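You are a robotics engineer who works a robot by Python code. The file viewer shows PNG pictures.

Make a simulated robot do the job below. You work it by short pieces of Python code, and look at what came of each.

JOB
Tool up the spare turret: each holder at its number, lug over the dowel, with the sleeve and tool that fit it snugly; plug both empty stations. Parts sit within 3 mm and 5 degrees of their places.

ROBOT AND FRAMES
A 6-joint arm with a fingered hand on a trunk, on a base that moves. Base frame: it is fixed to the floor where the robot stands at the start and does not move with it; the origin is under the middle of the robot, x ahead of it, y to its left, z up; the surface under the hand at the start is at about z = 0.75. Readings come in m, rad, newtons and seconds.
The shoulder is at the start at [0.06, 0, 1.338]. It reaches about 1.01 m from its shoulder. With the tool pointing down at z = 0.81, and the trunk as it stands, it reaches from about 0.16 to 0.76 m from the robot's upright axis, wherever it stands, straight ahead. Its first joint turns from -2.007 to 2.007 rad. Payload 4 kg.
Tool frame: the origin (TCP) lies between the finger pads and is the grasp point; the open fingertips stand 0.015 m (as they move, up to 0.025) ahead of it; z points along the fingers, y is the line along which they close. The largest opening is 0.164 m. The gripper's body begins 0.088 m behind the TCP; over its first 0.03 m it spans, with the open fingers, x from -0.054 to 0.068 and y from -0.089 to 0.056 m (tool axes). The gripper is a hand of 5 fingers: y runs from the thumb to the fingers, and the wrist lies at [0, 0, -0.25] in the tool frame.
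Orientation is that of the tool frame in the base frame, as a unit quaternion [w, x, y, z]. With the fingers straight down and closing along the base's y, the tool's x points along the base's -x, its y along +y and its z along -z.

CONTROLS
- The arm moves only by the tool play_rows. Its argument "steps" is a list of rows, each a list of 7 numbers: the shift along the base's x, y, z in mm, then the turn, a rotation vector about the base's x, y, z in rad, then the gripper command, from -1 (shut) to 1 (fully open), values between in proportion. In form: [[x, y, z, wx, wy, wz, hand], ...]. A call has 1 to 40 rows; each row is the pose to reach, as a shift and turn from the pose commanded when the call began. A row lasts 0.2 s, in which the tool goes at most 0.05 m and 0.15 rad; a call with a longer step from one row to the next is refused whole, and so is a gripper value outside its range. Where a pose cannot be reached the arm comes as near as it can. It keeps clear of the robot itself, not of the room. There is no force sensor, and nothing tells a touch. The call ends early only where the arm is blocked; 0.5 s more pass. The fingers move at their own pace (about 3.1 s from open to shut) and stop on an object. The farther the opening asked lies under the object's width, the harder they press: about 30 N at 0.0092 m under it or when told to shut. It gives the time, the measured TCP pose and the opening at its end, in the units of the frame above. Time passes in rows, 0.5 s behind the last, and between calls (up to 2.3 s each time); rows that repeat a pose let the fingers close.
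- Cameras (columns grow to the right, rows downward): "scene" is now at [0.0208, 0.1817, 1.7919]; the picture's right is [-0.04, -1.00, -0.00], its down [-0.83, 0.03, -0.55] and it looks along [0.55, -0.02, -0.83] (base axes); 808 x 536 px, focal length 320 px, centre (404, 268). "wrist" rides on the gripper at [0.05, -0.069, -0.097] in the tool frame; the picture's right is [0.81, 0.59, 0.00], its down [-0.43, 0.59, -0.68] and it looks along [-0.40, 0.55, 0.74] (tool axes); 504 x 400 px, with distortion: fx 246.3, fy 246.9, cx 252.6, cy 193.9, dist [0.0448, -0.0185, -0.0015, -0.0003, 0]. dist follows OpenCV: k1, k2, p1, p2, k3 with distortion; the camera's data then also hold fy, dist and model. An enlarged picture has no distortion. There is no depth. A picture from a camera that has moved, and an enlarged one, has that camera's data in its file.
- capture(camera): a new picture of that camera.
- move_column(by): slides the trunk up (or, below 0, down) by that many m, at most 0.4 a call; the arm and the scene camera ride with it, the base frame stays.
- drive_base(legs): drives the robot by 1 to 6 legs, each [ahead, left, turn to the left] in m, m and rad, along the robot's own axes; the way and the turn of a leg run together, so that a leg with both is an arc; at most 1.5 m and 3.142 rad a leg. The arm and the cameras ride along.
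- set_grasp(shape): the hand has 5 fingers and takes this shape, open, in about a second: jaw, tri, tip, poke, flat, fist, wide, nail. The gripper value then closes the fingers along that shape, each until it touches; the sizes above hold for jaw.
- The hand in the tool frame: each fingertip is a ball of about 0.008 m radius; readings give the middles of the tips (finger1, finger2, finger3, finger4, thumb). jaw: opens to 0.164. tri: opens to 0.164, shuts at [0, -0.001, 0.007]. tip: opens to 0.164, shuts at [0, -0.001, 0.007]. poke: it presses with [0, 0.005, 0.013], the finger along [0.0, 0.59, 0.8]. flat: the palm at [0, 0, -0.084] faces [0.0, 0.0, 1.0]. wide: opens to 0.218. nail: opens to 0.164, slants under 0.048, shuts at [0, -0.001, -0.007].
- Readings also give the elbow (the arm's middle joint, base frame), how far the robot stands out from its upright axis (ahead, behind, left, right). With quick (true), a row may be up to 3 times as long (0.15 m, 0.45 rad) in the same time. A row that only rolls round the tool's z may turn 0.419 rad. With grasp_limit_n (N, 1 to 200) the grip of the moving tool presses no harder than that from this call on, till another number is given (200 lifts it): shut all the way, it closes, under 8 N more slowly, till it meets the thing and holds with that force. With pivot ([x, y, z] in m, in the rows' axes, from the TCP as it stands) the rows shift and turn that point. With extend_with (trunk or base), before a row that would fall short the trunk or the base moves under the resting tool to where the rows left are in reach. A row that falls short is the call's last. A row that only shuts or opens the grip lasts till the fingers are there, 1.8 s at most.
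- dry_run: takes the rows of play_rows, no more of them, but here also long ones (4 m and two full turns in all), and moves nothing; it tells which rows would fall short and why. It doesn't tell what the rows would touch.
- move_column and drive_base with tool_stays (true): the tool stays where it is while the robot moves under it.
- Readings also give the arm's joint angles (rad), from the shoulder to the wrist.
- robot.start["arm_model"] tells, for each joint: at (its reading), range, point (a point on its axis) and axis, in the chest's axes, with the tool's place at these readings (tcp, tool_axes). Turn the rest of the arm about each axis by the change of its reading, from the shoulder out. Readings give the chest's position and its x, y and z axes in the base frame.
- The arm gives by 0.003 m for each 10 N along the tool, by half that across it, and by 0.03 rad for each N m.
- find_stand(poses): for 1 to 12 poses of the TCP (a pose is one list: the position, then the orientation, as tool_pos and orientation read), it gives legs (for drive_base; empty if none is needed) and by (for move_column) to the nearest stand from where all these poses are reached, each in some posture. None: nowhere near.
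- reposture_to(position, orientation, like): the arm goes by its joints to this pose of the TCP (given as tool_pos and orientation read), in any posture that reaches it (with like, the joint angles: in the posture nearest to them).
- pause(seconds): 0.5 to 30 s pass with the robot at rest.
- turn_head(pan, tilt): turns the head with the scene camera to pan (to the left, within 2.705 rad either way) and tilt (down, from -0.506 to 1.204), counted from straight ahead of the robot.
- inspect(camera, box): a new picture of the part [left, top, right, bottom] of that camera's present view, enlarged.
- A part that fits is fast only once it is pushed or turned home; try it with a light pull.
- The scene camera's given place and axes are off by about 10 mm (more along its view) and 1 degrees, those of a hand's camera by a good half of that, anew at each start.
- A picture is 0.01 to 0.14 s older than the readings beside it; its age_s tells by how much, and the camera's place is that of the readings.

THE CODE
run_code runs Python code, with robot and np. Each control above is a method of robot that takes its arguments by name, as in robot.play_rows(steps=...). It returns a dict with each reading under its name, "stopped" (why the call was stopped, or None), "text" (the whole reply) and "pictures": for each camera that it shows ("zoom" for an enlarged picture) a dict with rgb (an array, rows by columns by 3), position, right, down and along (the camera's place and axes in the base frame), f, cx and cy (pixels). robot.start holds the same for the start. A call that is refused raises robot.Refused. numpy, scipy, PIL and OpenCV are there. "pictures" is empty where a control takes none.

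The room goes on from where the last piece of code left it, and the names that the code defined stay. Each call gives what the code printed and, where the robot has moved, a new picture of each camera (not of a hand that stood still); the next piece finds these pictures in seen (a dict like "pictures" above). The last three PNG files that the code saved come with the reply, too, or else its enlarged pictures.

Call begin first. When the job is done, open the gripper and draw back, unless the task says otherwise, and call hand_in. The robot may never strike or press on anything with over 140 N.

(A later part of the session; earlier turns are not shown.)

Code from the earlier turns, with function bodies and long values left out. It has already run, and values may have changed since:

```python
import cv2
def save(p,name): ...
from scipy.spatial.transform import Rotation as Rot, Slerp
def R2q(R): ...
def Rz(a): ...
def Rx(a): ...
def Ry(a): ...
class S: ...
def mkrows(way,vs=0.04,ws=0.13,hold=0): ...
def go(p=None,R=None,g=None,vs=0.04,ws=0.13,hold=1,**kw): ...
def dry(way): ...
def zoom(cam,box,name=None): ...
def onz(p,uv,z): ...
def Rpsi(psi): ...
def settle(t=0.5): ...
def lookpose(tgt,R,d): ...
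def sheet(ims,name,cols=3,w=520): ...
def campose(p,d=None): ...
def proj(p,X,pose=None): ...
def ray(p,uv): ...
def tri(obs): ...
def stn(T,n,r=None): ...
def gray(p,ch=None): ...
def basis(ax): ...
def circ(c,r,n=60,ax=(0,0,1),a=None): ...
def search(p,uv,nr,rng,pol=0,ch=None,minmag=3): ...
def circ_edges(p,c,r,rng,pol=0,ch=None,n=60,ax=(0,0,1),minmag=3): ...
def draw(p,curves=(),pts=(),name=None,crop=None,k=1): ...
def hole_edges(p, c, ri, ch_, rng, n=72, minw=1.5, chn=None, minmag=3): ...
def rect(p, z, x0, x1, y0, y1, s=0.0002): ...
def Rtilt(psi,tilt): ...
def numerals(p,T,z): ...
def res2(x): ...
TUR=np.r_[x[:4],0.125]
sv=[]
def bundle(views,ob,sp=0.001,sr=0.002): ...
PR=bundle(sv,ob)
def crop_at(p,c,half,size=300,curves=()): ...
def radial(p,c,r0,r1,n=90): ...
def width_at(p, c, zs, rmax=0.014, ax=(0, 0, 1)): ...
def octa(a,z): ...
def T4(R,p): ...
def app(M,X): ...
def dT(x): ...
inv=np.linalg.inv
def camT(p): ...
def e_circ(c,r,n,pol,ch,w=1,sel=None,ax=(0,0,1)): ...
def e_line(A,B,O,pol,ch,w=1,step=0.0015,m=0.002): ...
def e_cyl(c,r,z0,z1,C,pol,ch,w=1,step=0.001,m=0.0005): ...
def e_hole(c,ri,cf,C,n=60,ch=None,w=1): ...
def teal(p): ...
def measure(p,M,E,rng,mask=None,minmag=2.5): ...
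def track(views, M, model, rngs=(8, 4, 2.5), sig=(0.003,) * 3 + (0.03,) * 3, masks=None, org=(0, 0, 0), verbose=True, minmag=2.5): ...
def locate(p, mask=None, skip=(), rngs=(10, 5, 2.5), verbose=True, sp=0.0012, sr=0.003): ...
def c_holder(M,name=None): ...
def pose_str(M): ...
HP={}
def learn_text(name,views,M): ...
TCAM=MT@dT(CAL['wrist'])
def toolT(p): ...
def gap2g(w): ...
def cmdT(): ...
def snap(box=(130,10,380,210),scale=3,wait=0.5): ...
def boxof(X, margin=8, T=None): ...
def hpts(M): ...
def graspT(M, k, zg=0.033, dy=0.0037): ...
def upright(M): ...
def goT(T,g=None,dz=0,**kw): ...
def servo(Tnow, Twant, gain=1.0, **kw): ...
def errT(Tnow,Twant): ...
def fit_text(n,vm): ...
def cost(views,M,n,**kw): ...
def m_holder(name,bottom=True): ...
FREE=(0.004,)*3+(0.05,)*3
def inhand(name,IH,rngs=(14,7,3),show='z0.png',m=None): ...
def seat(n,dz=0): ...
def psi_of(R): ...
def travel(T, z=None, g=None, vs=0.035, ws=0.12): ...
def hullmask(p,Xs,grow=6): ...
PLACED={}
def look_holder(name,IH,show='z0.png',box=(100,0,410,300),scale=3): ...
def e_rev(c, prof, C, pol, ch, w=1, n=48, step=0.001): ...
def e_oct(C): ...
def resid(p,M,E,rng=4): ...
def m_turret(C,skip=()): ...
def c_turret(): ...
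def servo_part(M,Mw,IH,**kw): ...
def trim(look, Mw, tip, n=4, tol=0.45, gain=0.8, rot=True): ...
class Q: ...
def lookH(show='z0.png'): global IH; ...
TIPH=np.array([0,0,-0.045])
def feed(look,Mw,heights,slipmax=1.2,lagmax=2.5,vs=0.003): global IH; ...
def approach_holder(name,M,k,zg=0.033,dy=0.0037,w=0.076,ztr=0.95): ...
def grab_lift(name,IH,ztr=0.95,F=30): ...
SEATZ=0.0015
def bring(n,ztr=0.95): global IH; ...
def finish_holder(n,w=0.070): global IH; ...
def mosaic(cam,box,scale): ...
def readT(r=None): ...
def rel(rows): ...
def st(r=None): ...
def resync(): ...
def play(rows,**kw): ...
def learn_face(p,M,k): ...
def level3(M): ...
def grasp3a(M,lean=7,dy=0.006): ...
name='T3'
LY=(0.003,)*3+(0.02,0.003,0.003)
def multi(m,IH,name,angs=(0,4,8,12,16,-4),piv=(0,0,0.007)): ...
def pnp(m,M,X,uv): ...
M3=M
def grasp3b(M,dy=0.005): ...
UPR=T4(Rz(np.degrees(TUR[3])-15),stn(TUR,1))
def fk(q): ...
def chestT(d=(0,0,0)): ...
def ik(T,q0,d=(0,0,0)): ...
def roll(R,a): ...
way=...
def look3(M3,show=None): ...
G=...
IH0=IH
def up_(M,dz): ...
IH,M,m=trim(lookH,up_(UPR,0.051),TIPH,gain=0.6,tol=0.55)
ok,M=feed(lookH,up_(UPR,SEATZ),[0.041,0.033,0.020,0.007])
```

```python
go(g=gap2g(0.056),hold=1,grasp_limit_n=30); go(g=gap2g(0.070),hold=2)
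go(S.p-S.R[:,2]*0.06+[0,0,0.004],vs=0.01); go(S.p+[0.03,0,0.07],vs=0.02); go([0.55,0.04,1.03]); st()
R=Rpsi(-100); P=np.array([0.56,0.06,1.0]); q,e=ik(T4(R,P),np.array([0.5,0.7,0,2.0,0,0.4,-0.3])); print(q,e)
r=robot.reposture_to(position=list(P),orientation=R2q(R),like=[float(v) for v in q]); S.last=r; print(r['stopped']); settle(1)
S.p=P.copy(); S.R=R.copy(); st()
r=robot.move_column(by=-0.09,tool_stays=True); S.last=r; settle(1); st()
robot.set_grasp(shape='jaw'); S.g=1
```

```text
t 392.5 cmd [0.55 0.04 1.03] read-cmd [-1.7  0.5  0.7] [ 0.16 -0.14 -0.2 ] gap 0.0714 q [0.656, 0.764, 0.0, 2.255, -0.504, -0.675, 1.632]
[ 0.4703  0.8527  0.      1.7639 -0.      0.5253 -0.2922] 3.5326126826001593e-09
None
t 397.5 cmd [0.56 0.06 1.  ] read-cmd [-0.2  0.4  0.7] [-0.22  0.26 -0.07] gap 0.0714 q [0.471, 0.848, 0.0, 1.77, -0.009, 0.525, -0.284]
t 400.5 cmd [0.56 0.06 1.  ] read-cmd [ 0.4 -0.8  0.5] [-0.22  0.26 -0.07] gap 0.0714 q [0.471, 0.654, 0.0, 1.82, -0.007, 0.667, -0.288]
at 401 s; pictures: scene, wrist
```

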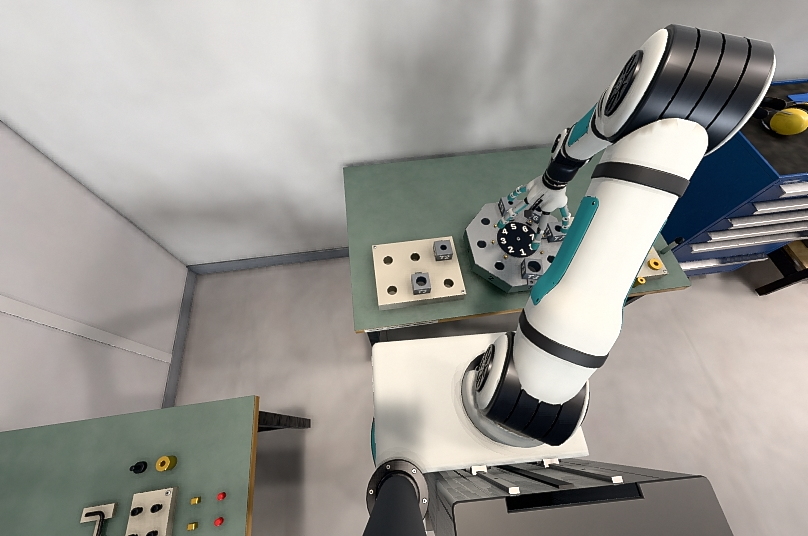

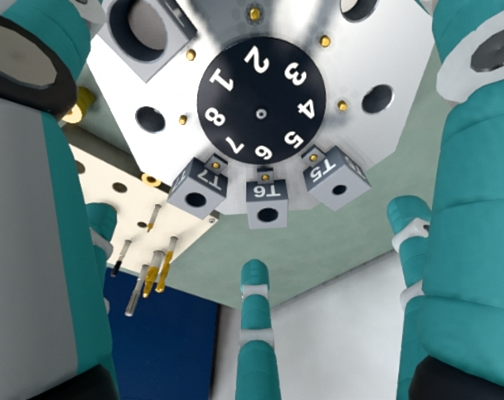

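```python
name='T3'; M0=T4(Rz(170.5),stn(TUR,1)+[0,0,SEATZ]); IH=approach_holder(name,M0,1,ztr=0.97)
if IH is not None and not S.stopped:
    IH=grab_lift(name,IH)
    if S.last['finger_gap']>0.05: bring(3); st()
```

```text
fit n 357 inl 308 med 0.29 d [-0.22  0.79 -0.2 ] [-0.05  0.08 -0.58] sd [0.07 0.12 0.15] [0.14 0.11 0.14]
  p [471.86  28.21 825.56] tilt(x,y) [-0.09 -0.03] yaw 169.92 hand err (array([-0.88,  1.22, 45.88]), array([ 0.  , -0.02,  0.44]))
  fit n 452 inl 412 med 0.19 d [-0.64 -1.29 -0.76] [-0.07  0.04 -0.38] sd [0.06 0.07 0.08] [0.1  0.11 0.09]
  p [472.72  29.36 824.81] tilt(x,y) [-0.14 -0.1 ] yaw 169.54 hand err (array([-0.99,  0.19, -0.7 ]), array([-0.07,  0.06,  0.76]))
gap 0.0552
 closed (array([-0.53, -0.77, -1.43]), array([-0.29,  0.44, -0.1 ])) 213
 lifted (array([-0.4 , -2.  , -1.01]), array([-0.44,  0.58, -0.27])) 223 0.0563
(array([-0.6 ,  0.66, -0.07]), array([-0.03,  0.42, -0.18]))
   >> tip err [-0.22  0.29 -0.48] rot [-0.16 -0.12 -0.25]
t 424.3 cmd [0.5954 0.1616 0.9083] read-cmd [-0.01  0.31  0.96] [ 0.2  -0.04 -0.2 ] gap 0.0567 q [0.262, 0.845, 0.0, 1.789, -0.019, 0.499, -0.293]
at 424 s; pictures: scene, wrist, z0.png
```

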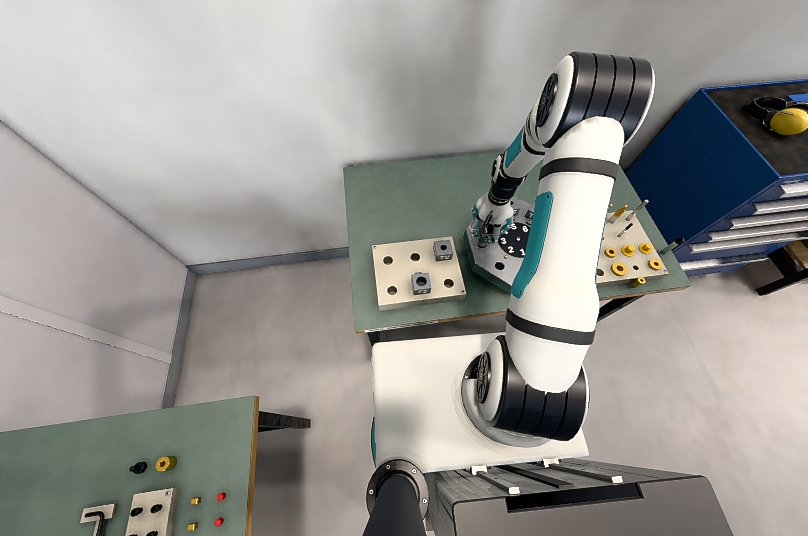

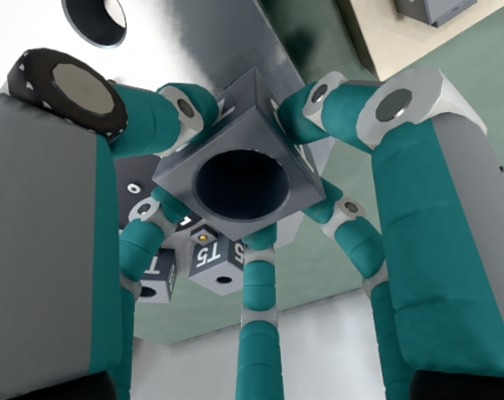

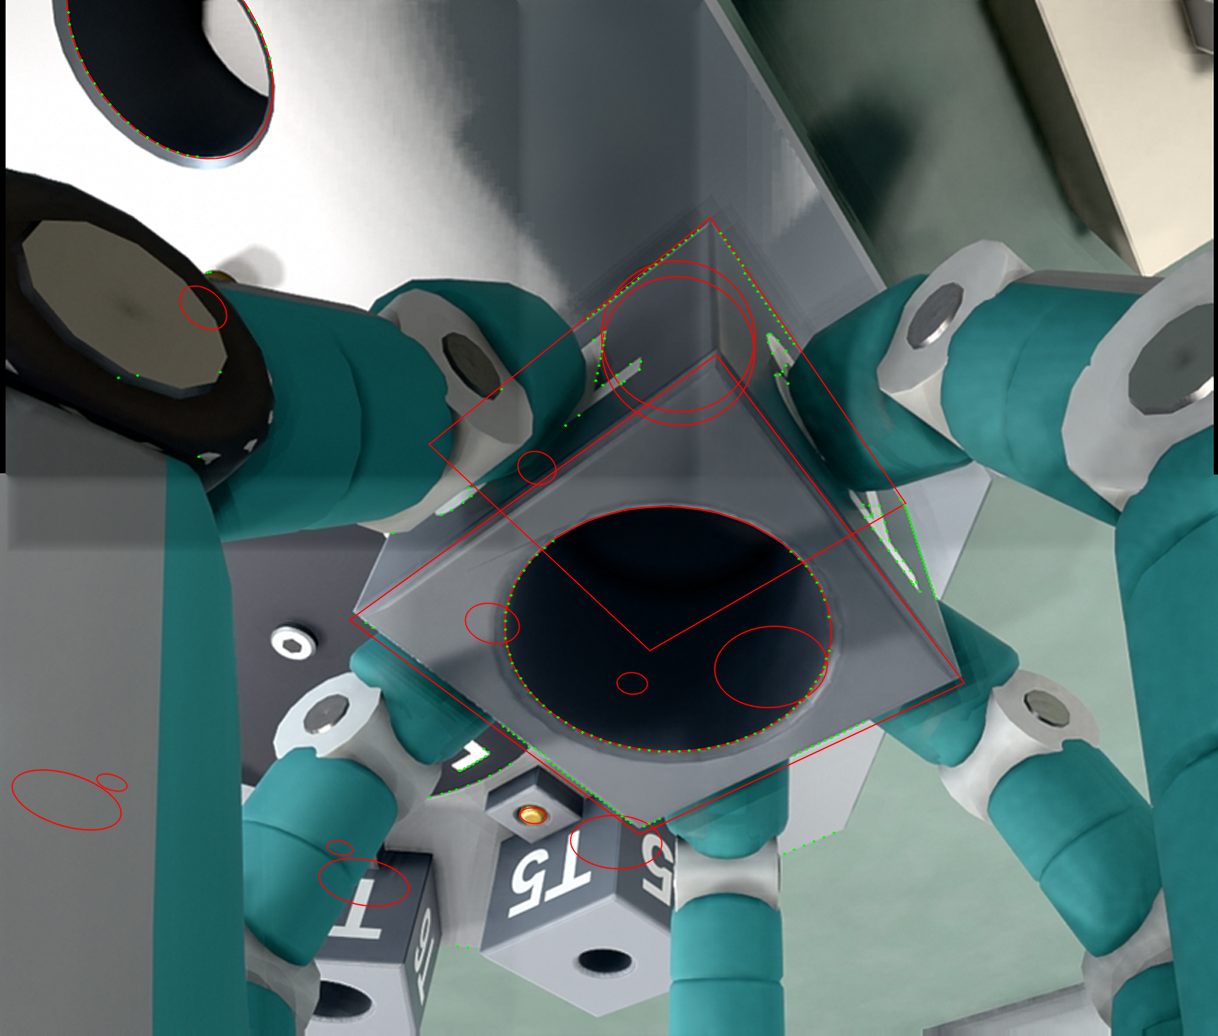

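```python
if finish_holder(3):
    name='T2'; IH=approach_holder(name,HP[name],0)
    if IH is not None and not S.stopped:
        IH=grab_lift(name,IH)
        if S.last['finger_gap']>0.05: bring(2); st()
```

```text
h 41.0 at [-0.42 -0.47 40.82] [ 0.21  0.02 -0.35] slip [ 0.19 -0.07 -0.04] [0.06 0.29 0.05] gap 0.0568
   h 33.0 at [ 0.25  0.08 32.67] [ 0.04  0.18 -0.19] slip [-0.2   0.03  0.13] [ 0.08 -0.22 -0.17] gap 0.0568
   h 13.0 at [-0.74  0.62 14.2 ] [ 0.3   0.11 -0.36] slip [ 0.2  -0.04 -0.1 ] [0.05 0.24 0.18] gap 0.0567
   h 6.0 at [-0.55  0.35  6.81] [ 0.49  0.26 -0.37] slip [ 0.17 -0.09 -0.05] [0.05 0.15 0.02] gap 0.0567
   h 0.0 at [-0.16  0.13  0.51] [ 0.29  0.45 -0.4 ] slip [-0.05 -0.06 -0.03] [ 0.06 -0.17 -0.04] gap 0.0567
 pressed (array([-0.23,  0.1 ,  0.52]), array([ 0.26,  0.48, -0.39]))
 released (array([ 0.25, -0.23, -0.54]), array([ 0.25,  0.57, -0.25]))
  fit n 412 inl 389 med 0.28 d [ 1.3  -1.07  0.53] [ 0.06  0.15 -0.08] sd [0.08 0.07 0.16] [0.12 0.11 0.13]
  p [577.79 293.07 799.59] tilt(x,y) [ 0.16 -0.06] yaw 3.44 hand err (array([-0.35,  0.34, 45.78]), array([-0.34, -0.18,  0.03]))
  fit n 507 inl 483 med 0.28 d [-0.51 -0.67 -0.8 ] [-0.   -0.14 -0.13] sd [0.06 0.05 0.08] [0.1  0.11 0.09]
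  p [577.32 292.37 798.79] tilt(x,y) [ 0.03 -0.06] yaw 3.31 hand err (array([-0.45,  0.54, -1.37]), array([0.23, 0.29, 0.2 ]))
gap 0.056
 closed (array([ 0.08, -1.04, -1.35]), array([ 0.06,  0.11, -0.24])) 241
 lifted (array([-0.02, -2.1 , -0.58]), array([-0.17,  0.13, -0.32])) 241 0.057
(array([-0.82,  0.8 , -0.97]), array([-0.03, -0.08, -0.16]))
   >> tip err [-0.13  0.28  1.05] rot [ 0.36  0.04 -0.26]
t 457.8 cmd [0.5085 0.1148 0.9096] read-cmd [ 0.03 -0.35  0.66] [ 0.02 -0.07 -0.2 ] gap 0.0575 q [0.417, 0.747, 0.0, 2.009, -0.002, 0.387, 0.321]
at 458 s; pictures: scene, wrist, z0.png
```

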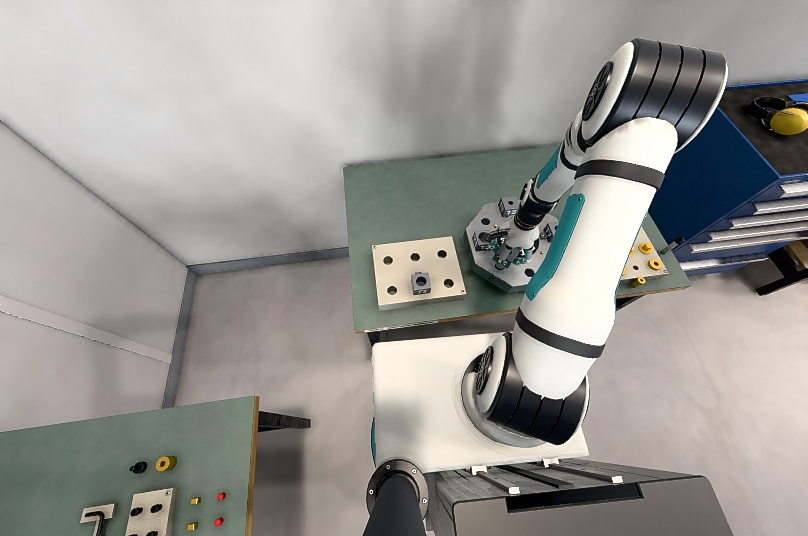

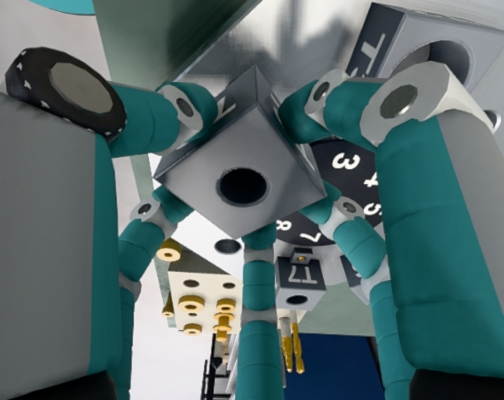

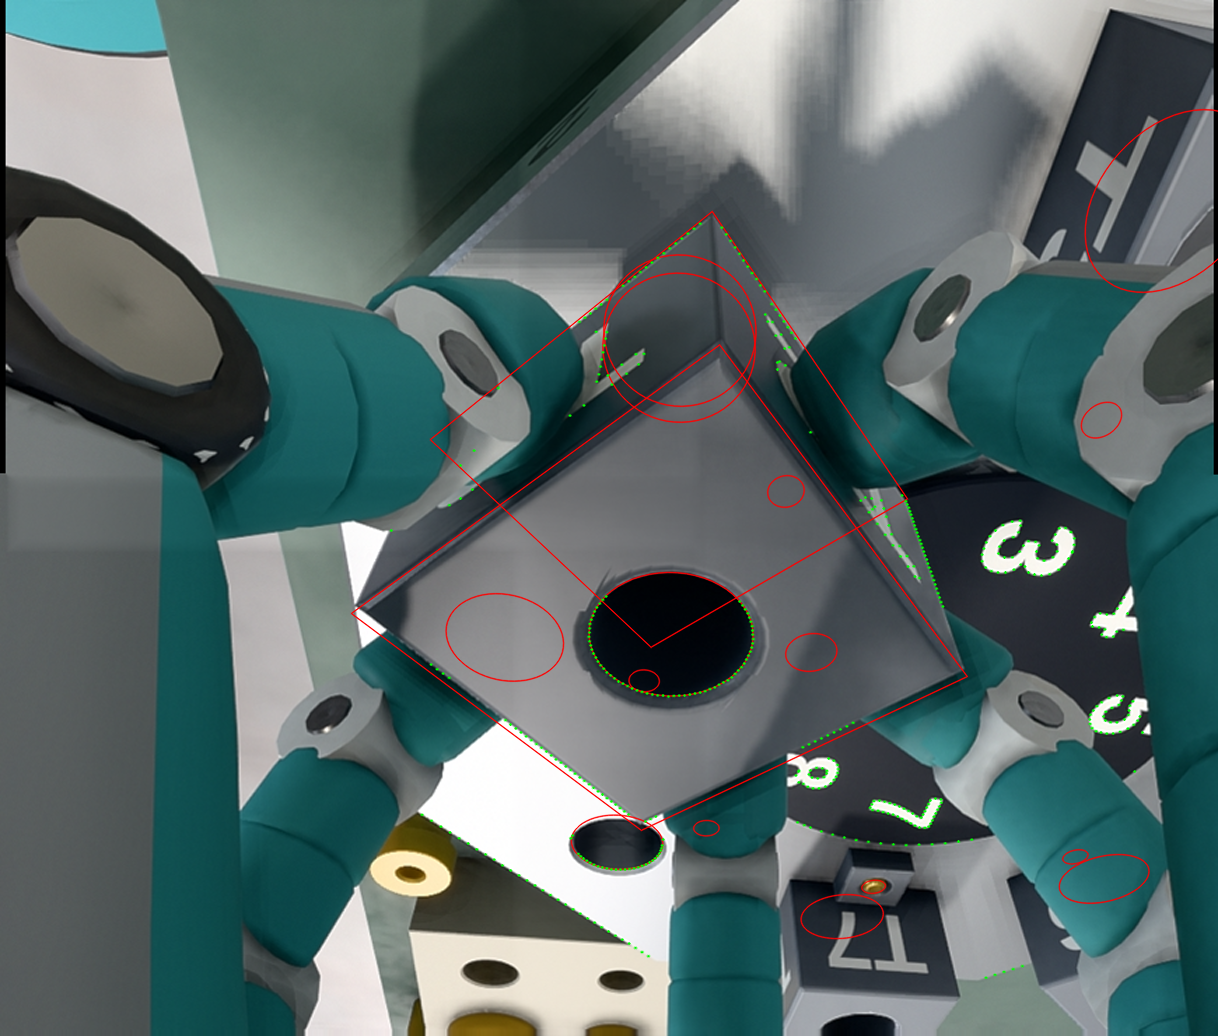

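```python
if finish_holder(2):
    go([S.p[0],S.p[1],0.95]); r=robot.move_column(by=-0.08,tool_stays=True); S.last=r; settle(1); st()
    name='T1'; IH=approach_holder(name,HP[name],0); st()
    if IH is not None and not S.stopped:
        IH=grab_lift(name,IH)
        if S.last['finger_gap']>0.05: bring(1); st()
```

```text
h 41.0 at [ 0.28 -0.11 40.98] [ 0.28  0.13 -0.09] slip [-0.02 -0.33  0.08] [ 0.02 -0.15 -0.17] gap 0.0578
   h 33.0 at [ 0.16  0.57 32.75] [-0.26 -0.19 -0.15] slip [-0.07  0.25 -0.  ] [-0.37 -0.14  0.06] gap 0.0577
   h 13.0 at [ 0.09  0.49 13.33] [-0.14 -0.09 -0.28] slip [-0.02 -0.11  0.01] [ 0.15 -0.01  0.14] gap 0.0577
   h 6.0 at [0.19 0.33 6.07] [ 0.04  0.06 -0.29] slip [-0.04 -0.1   0.1 ] [ 0.15 -0.01  0.02] gap 0.0577
   h 0.0 at [ 0.02  0.38 -0.13] [ 0.4  -0.14 -0.25] slip [ 0.2  -0.02  0.02] [ 0.06  0.25 -0.07] gap 0.0577
 pressed (array([ 0.03,  0.38, -0.13]), array([ 0.43, -0.14, -0.26]))
 released (array([ 0.16,  0.31, -0.41]), array([ 0.58, -0.17, -0.26]))
t 476.6 cmd [0.5082 0.1142 0.95  ] read-cmd [-0.25  2.27 -0.5 ] [ 0.02 -0.07 -0.15] gap 0.0698 q [0.414, 0.459, 0.0, 2.068, -0.002, 0.62, 0.323]
  fit n 424 inl 402 med 0.24 d [ 0.39 -1.24  1.22] [0.11 0.19 0.12] sd [0.08 0.07 0.14] [0.12 0.11 0.13]
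  p [461.82 378.16 800.24] tilt(x,y) [ 0.21 -0.09] yaw 3.53 hand err (array([-2.42,  1.52, 44.42]), array([-0.02, -0.06, -0.1 ]))
  fit n 426 inl 412 med 0.32 d [-0.06 -0.98 -1.04] [ 0.05  0.03 -0.2 ] sd [0.06 0.05 0.08] [0.1  0.11 0.1 ]
  p [461.81 377.17 799.19] tilt(x,y) [ 0.24 -0.14] yaw 3.33 hand err (array([ 0.56,  0.09, -0.21]), array([-0.05,  0.02,  0.11]))
t 483.7 cmd [0.4675 0.3781 0.8326] read-cmd [-1.77  1.13 -0.1 ] [-0.02 -0.06 -0.02] gap 0.0747 q [-0.206, 0.654, 0.0, 2.236, 0.002, 0.25, 0.148]
gap 0.0547
 closed (array([ 0.79, -0.19, -1.05]), array([-0.34,  0.29, -0.81])) 236
 lifted (array([ 0.65, -1.13, -0.75]), array([-0.36,  0.23, -0.64])) 243 0.0558
(array([-2.3 ,  1.85, -0.27]), array([0.41, 0.47, 0.21]))
   >> tip err [-0.61 -0.21 -1.95] rot [ 0.04  0.35 -0.46]
   >> tip err [ 0.49 -0.36 -0.83] rot [0.06 0.04 0.  ]
   >> tip err [ 0.87  0.25 -0.26] rot [ 0.02 -0.06 -0.01]
   >> tip err [-0.13  0.02 -0.17] rot [ 0.05 -0.13 -0.05]
t 501.5 cmd [0.4788 0.0275 0.9101] read-cmd [-0.33  1.52 -1.53] [ 0.04 -0.16  0.06] gap 0.056 q [0.607, 0.571, 0.0, 2.023, -0.01, 0.531, -0.648]
at 502 s; pictures: scene, wrist, z0.png
```

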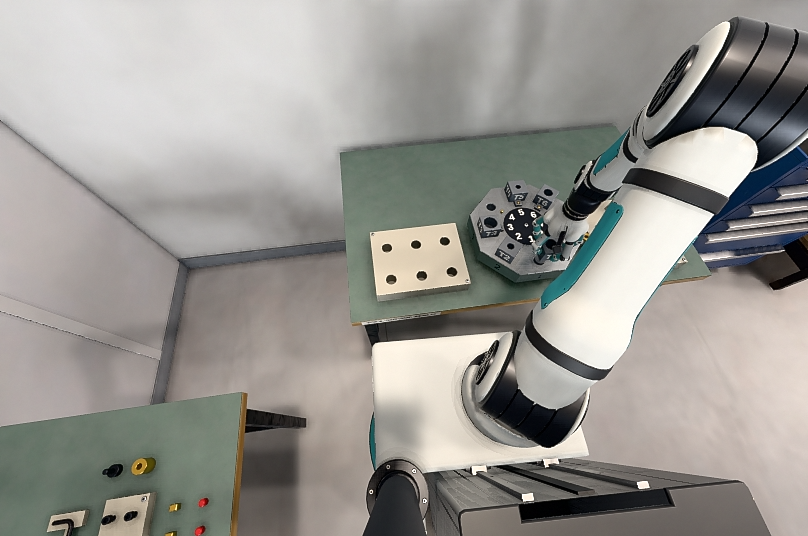

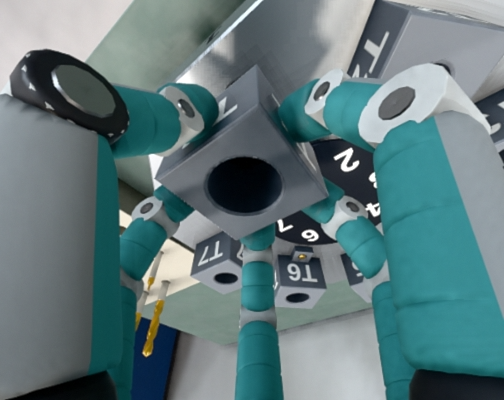

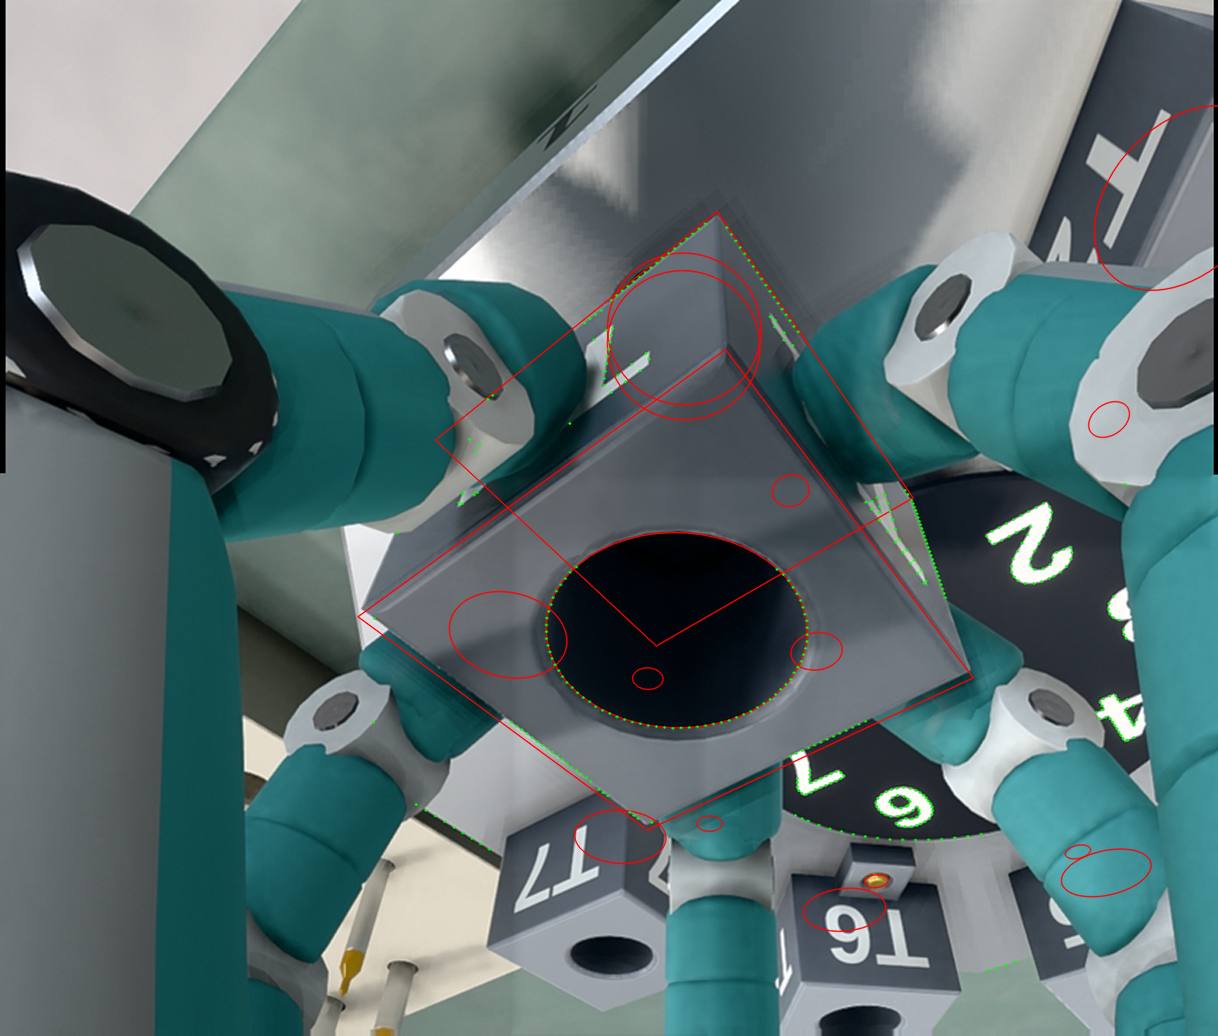

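```python
if finish_holder(1):
    go([0.52,0.12,0.99]); go([0.52,0.40,0.99])
    r=robot.drive_base(legs=[[0.0,-0.42,0]]); S.last=r; print(r['stopped'],r['robot x, y, heading']); settle(1); resync(); st()
    robot.set_grasp(shape='wide'); S.g=1
    ov=[]
    for psi,tilt,d in [(-60,15,0.36),(-160,10,0.36),(20,10,0.36)]:
        R=Rtilt(psi,tilt); p=lookpose(TUR[:3]+[0,0,0.01],R,d); travel(T4(R,p),z=1.0); go(p)
        if S.stopped: break
        m=snap((60,0,450,330),3); locate(m,hullmask(m,[hpts(M) for M in PLACED.values()]),skip=[1,2,3,5,6,7]); print(m['fix']); ov.append(m)
    for n in PLACED:
        PLACED[n]=track(ov,PLACED[n],m_holder(n),(5,3),sig=FREE,org=(0,0,0.03)); print(n,errT(PLACED[n],seat(int(n[1]))))
    save(ov[0],'z0.png')
```

```text
h 41.0 at [ 0.19  0.04 40.89] [ 0.08 -0.01  0.06] slip [0.01 0.01 0.02] [ 0.04  0.03 -0.06] gap 0.0561
   h 33.0 at [ 0.31  0.43 33.77] [0.01 0.02 0.03] slip [0.01 0.01 0.02] [ 0.04 -0.05  0.01] gap 0.0559
   h 13.0 at [-0.17  0.12 12.7 ] [ 0.11 -0.05 -0.18] slip [-0.01 -0.06 -0.01] [ 0.06 -0.01  0.19] gap 0.0559
   h 6.0 at [-0.06  0.12  6.05] [ 0.18 -0.06 -0.18] slip [0.04 0.02 0.01] [-0.    0.08 -0.02] gap 0.0559
   h 0.0 at [0.29 0.1  0.01] [ 0.12  0.05 -0.07] slip [-0.03 -0.11 -0.06] [ 0.13 -0.05 -0.11] gap 0.0563
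 pressed (array([ 0.37,  0.3 , -0.49]), array([ 0.38,  0.25, -0.06]))
 released (array([ 0.56,  0.14, -0.49]), array([ 0.26,  0.45, -0.12]))
None [0.0272, -0.1344, -0.006]
t 524.0 cmd [ 0.5199 -0.0308  0.9885] read-cmd [0. 0. 0.] [0. 0. 0.] gap 0.071 q [-0.244, 0.344, 0.0, 2.114, -0.024, 0.682, 0.215]
  fit n 823 inl 808 med 0.25 d [ 0.55 -0.36 -0.89] [-0.02 -0.26  0.03] sd [0.42 0.5  0.32] [0.08 0.08 0.05]
[-0.0005  0.0004  0.0009  0.0004  0.0045 -0.0006]
  fit n 724 inl 688 med 0.16 d [-0.68 -0.15 -0.51] [-0.05  0.01  0.04] sd [0.5  0.39 0.45] [0.08 0.08 0.05]
[ 0.0007  0.0002  0.0005  0.0008 -0.0002 -0.0007]
  fit n 741 inl 697 med 0.21 d [-0.33  0.15 -0.63] [0.01 0.02 0.07] sd [0.51 0.39 0.45] [0.08 0.08 0.05]
[ 0.0003 -0.0002  0.0006 -0.0002 -0.0004 -0.0012]
  fit n 1540 inl 1430 med 0.15 d [-0.21 -0.18  0.04] [ 0.35 -0.37 -0.46] sd [0.05 0.05 0.08] [0.21 0.19 0.14]
T5 (array([-0.24, -0.29,  1.17]), array([ 0.01,  0.03, -0.52]))
  fit n 1576 inl 1490 med 0.18 d [-0.37  0.25  0.22] [-0.35 -0.38 -0.06] sd [0.05 0.05 0.08] [0.2  0.18 0.13]
T6 (array([-0.05, -0.17,  1.22]), array([-0.09, -0.01, -0.46]))
  fit n 1387 inl 1312 med 0.26 d [-0.15  0.34  0.15] [ 0.07 -0.44  0.2 ] sd [0.05 0.04 0.1 ] [0.18 0.17 0.14]
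T7 (array([-0.09, -0.11,  1.57]), array([-0.08,  0.24, -0.68]))
  fit n 1363 inl 1174 med 0.29 d [-0.17 -0.23  0.28] [ 0.11 -0.32 -0.35] sd [0.05 0.05 0.09] [0.22 0.18 0.13]
T3 (array([ 0.08, -0.25,  1.24]), array([-0.07,  0.44, -0.59]))
  fit n 1486 inl 1347 med 0.28 d [-0.48  0.17  0.08] [-0.65 -0.2  -0.15] sd [0.04 0.04 0.08] [0.19 0.18 0.13]
T2 (array([-0.23,  0.44,  1.18]), array([-0.04,  0.12, -0.4 ]))
  fit n 1459 inl 1369 med 0.20 d [-0.49  0.14  0.23] [-0.09  0.04 -0.16] sd [0.04 0.04 0.08] [0.19 0.16 0.12]
T1 (array([0.05, 0.2 , 1.24]), array([ 0.17,  0.48, -0.28]))
at 541 s; pictures: scene, wrist, z0.png
```

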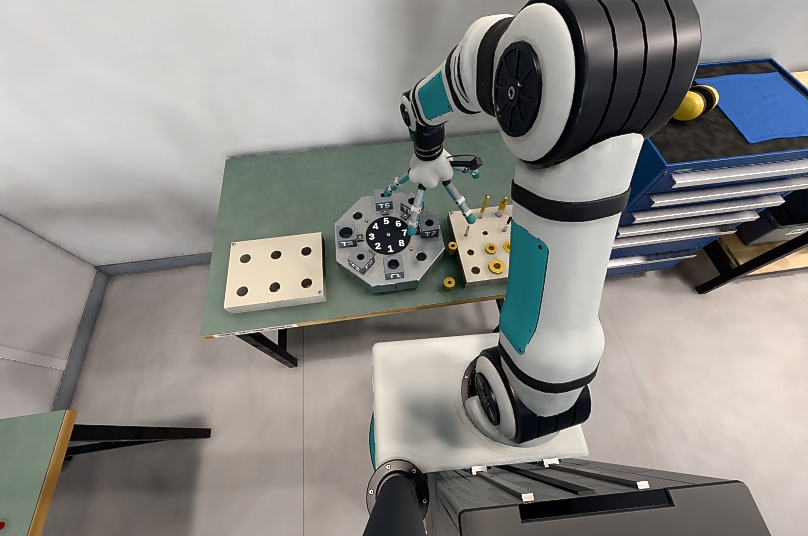

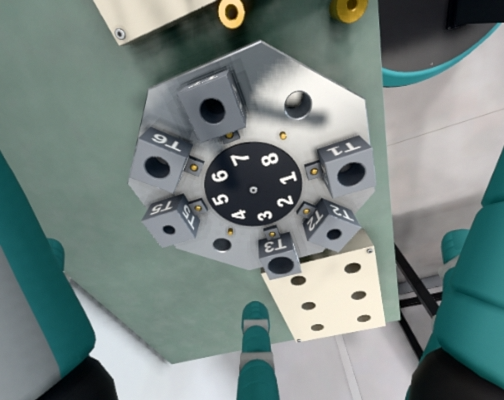

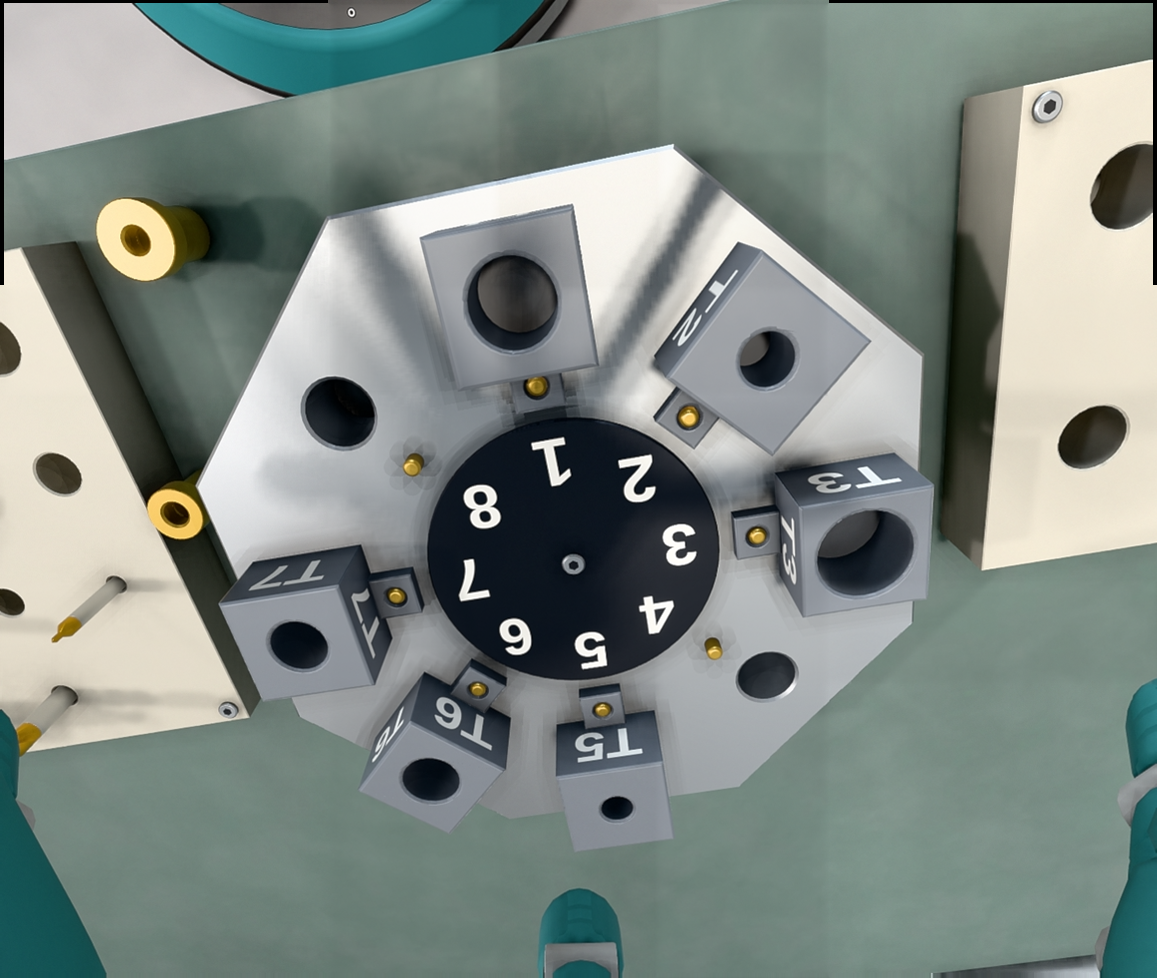

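```python
def plain_ray(uv):
    K=np.array([[246.3,0,252.6],[0,246.9,193.9],[0,0,1]]); x,y=cv2.undistortPoints(np.array([[uv]],float),K,np.array([0.0448,-0.0185,-0.0015,-0.0003,0]))[0,0]
    return TCAM[:3,3],TCAM[:3,:3]@np.array([x,y,1])
for w,pts in [(76,[(55,75),(170,92)]),(57,[(75,90),(187,105)]),(24,[(148,130),(220,140)]),(0,[(200,178),(250,180)])]:
    out=[]
    for uv in pts:
        o,d=plain_ray(uv); P=o+d*(0.0105-o[0])/d[0]; out.append(np.round(P[1:]*1000,1))
    print(w,out)
print(TCAM[:3,3])
robot.set_grasp(shape='jaw'); S.g=1
travel(T4(Rpsi(-60),[0.60,0.22,1.0]),z=1.0,g=gap2g(0.03)); go(hold=8)
robot.turn_head(pan=0.3,tilt=0.95)
sc=robot.capture(camera='scene')['pictures']['scene']; sc['cam']='scene'; uv=proj(sc,S.p+[0,0,0.04])[0]; print(uv)
z=zoom('scene',[uv[0]-75,uv[1]-55,uv[0]+75,uv[1]+45],'z0.png')
```

```text
76 [array([-69.3, -45.1]), array([-53.4, -17.7])]
57 [array([-66.2, -44.8]), array([-47.6, -15.4])]
24 [array([-53.2, -39.3]), array([-32.7, -15.4])]
0 [array([-37.3, -40.1]), array([-15.9, -20.3])]
[ 0.0442 -0.0614 -0.0892]
[413.8468 230.9031]
at 549 s; pictures: scene, wrist, z0.png
```

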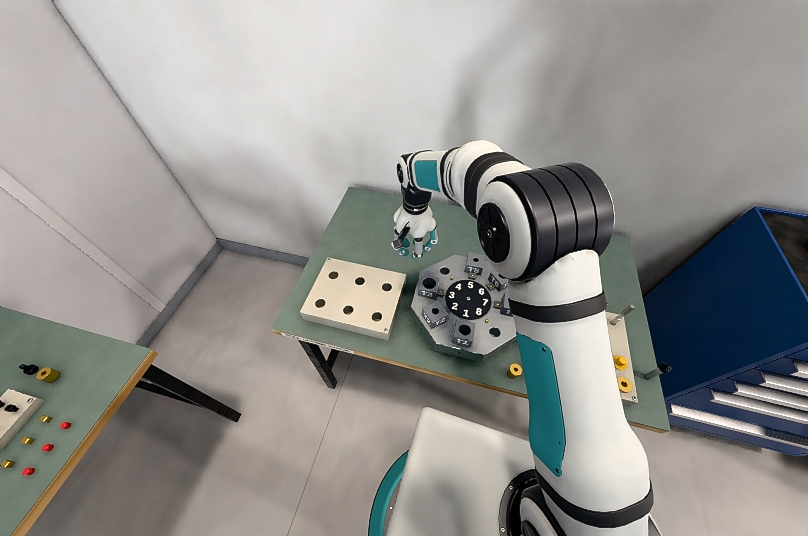

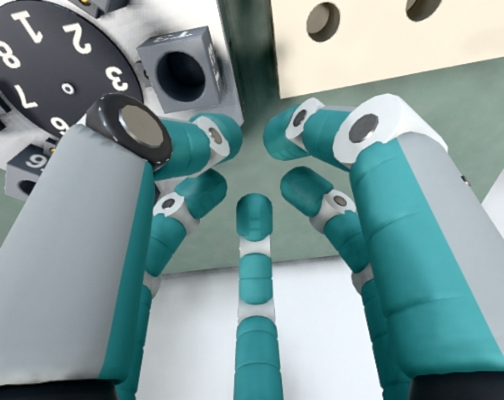

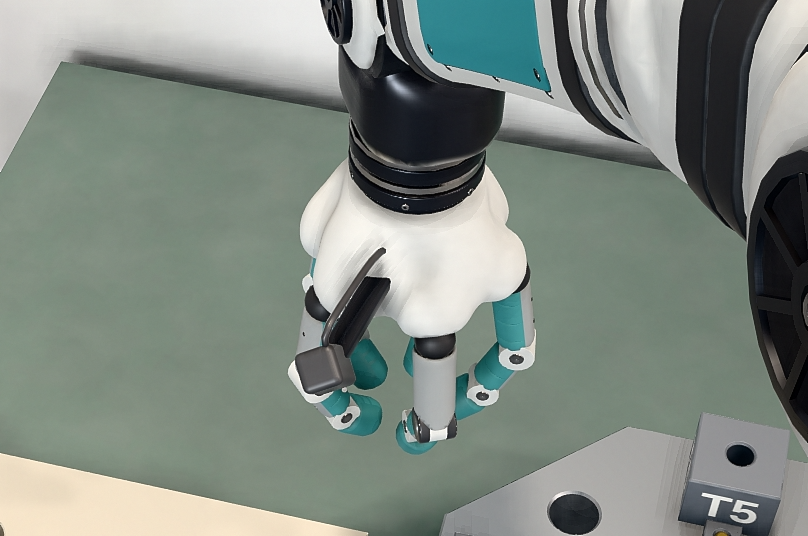

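```python
def hidden(X,C,cyls,eps=0.0003):
    t=np.linspace(0.002,0.8,160); P=X[:,None,:]+(C-X)[:,None,:]*t[None,:,None]; r=np.hypot(P[...,0],P[...,1]); h=np.zeros(len(X),bool)
    for R_,z0,z1 in cyls: h|=((r<R_-eps)&(P[...,2]>z0+eps)&(P[...,2]<z1-eps)).any(1)
    return h
def keep(e,m): return (e[0][m],e[1][m],e[2][m])+tuple(e[3:])
PART={'sC':dict(rf=0.0116,rb=0.008,ri=0.0042,to=5),'sB':dict(rf=0.0136,rb=0.010,ri=0.0062,to=2),'sA':dict(rf=0.0162,rb=0.0125,ri=0.0052,to=7),
 'sF':dict(rf=0.018,rb=0.014,ri=0.0082,to=6),'sE':dict(rf=0.0197,rb=0.016,ri=0.0072,to=1),'sD':dict(rf=0.024,rb=0.020,ri=0.0102,to=3)}
for v in PART.values(): v.update(L=0.033,H=0.012)
PART['p1']=dict(rf=0.021,rb=0.015,L=0.025,H=0.003,rk=0.011,HK=0.022); PART['p2']=PART['p1']
def cyls(n):
    d=PART[n]
    if n[0]=='t': return d['cyl']
    return [(d['rf'],0,d['H']),(d['rb'],-d['L'],0)]+([(d['rk'],d['H'],d['HK'])] if n[0]=='p' else [])
def m_part(n,zmin=-1):
    # zmin: the part is hidden below this height (own frame)
    d=PART[n]; b=0.0005
    def f(C):
        E=[]; near=lambda X,O:((C-X)*O).sum(1)/np.linalg.norm(C-X,axis=1)>0.08
        if n[0] in'sp':
            E.append(e_rev([0,0,0],[(d['rf']-b,0),(d['rf'],b),(d['rf'],d['H']-b),(d['rf']-b,d['H'])],C,0,'c',1,n=90,step=0.0007))
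            if zmin<-0.005:
                e=e_rev([0,0,0],[(d['rb']-0.001,-d['L']),(d['rb'],-d['L']+0.001),(d['rb'],0)],C,0,'c',1,n=72,step=0.0007); E.append(keep(e,e[0][:,2]<-0.001))
        if n[0]=='s':
            E.append(e_circ([0,0,d['H']-b/3],d['rf']-b*0.7,72,0,'c',0.6,near))
            E.append(e_circ([0,0,d['H']],d['ri']+0.0012,60,0,'c',0.8))
        if n[0]=='p':
            e=e_rev([0,0,0],[(d['rk'],d['H']),(d['rk'],d['HK']-0.0015),(d['rk']-0.0015,d['HK'])],C,0,'c',0.8,n=60,step=0.0007); E.append(e)
        cy=cyls(n)
        return [keep(e,~hidden(e[0],C,cy)&(e[0][:,2]>=zmin-1e-4)) for e in E]
    return f
def c_part(n,M):
    c=[circ([0,0,z],r) for r,z0,z1 in cyls(n) for z in(z0,z1)]
    if n[0]=='s': c.append(circ([0,0,0.012],PART[n]['ri']+0.0012))
    return [app(M,x) for x in c]
ON=(0.002,0.002,0.002,0.002,0.002,1e-5)
PP={}
for n in PART:
    M=T4(np.eye(3),PR[n]-[0,0,0.012 if n[0]=='s' else 0.022]); PP[n]=track(sv,M,m_part(n,0 if n!='sA' else -1),(5,3,2.5),sig=ON); print(n,PP[n][:3,3])
ims=[]
for n,k in [('sA',1),('sC',1),('sB',1),('sD',1),('sE',2),('sF',1),('p1',1),('p2',2)]:
    q=crop_at(sv[k],PP[n][:3,3]-[0,0,0.005],0.036,450); ims.append(draw(q,c_part(n,PP[n])))
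sheet(ims,'z0.png',4,450)
```

```text
fit n 900 inl 803 med 0.44 d [ 0.07 -0.04  0.78] [-0.01  0.02  0.  ] sd [0.05 0.06 0.09] [0.11 0.11 0.  ]
sC [ 0.43   -0.3457  0.7835]
  fit n 889 inl 764 med 0.45 d [-0.21 -0.19  1.05] [ 0.02 -0.01  0.  ] sd [0.06 0.06 0.09] [0.11 0.11 0.  ]
sB [ 0.5617 -0.1646  0.784 ]
  fit n 1270 inl 1117 med 0.35 d [ 0.06 -0.09  0.85] [ 0.01  0.09 -0.  ] sd [0.04 0.04 0.08] [0.09 0.09 0.  ]
sA [ 0.4361 -0.1341  0.7835]
  fit n 923 inl 853 med 0.25 d [0.26 0.05 1.31] [ 0.01  0.01 -0.  ] sd [0.06 0.05 0.07] [0.11 0.11 0.  ]
sF [ 0.5385 -0.2812  0.7917]
  fit n 952 inl 807 med 0.42 d [-0.23  0.53  1.46] [-0.02  0.01  0.  ] sd [0.06 0.06 0.09] [0.11 0.11 0.  ]
sE [ 0.4821 -0.4128  0.7913]
  fit n 882 inl 805 med 0.24 d [0.27 0.01 0.93] [ 0.02 -0.01 -0.  ] sd [0.05 0.05 0.07] [0.11 0.11 0.  ]
sD [ 0.4746 -0.2849  0.7916]
  fit n 755 inl 657 med 0.40 d [-0.02 -0.36  1.96] [0.02 0.   0.  ] sd [0.06 0.06 0.14] [0.11 0.11 0.  ]
p1 [ 0.5421 -0.3452  0.7924]
  fit n 807 inl 661 med 0.42 d [0.06 0.01 1.45] [0.02 0.01 0.  ] sd [0.06 0.07 0.13] [0.11 0.11 0.  ]
p2 [ 0.5459 -0.4092  0.7924]
at 549 s; pictures: z0.png
```

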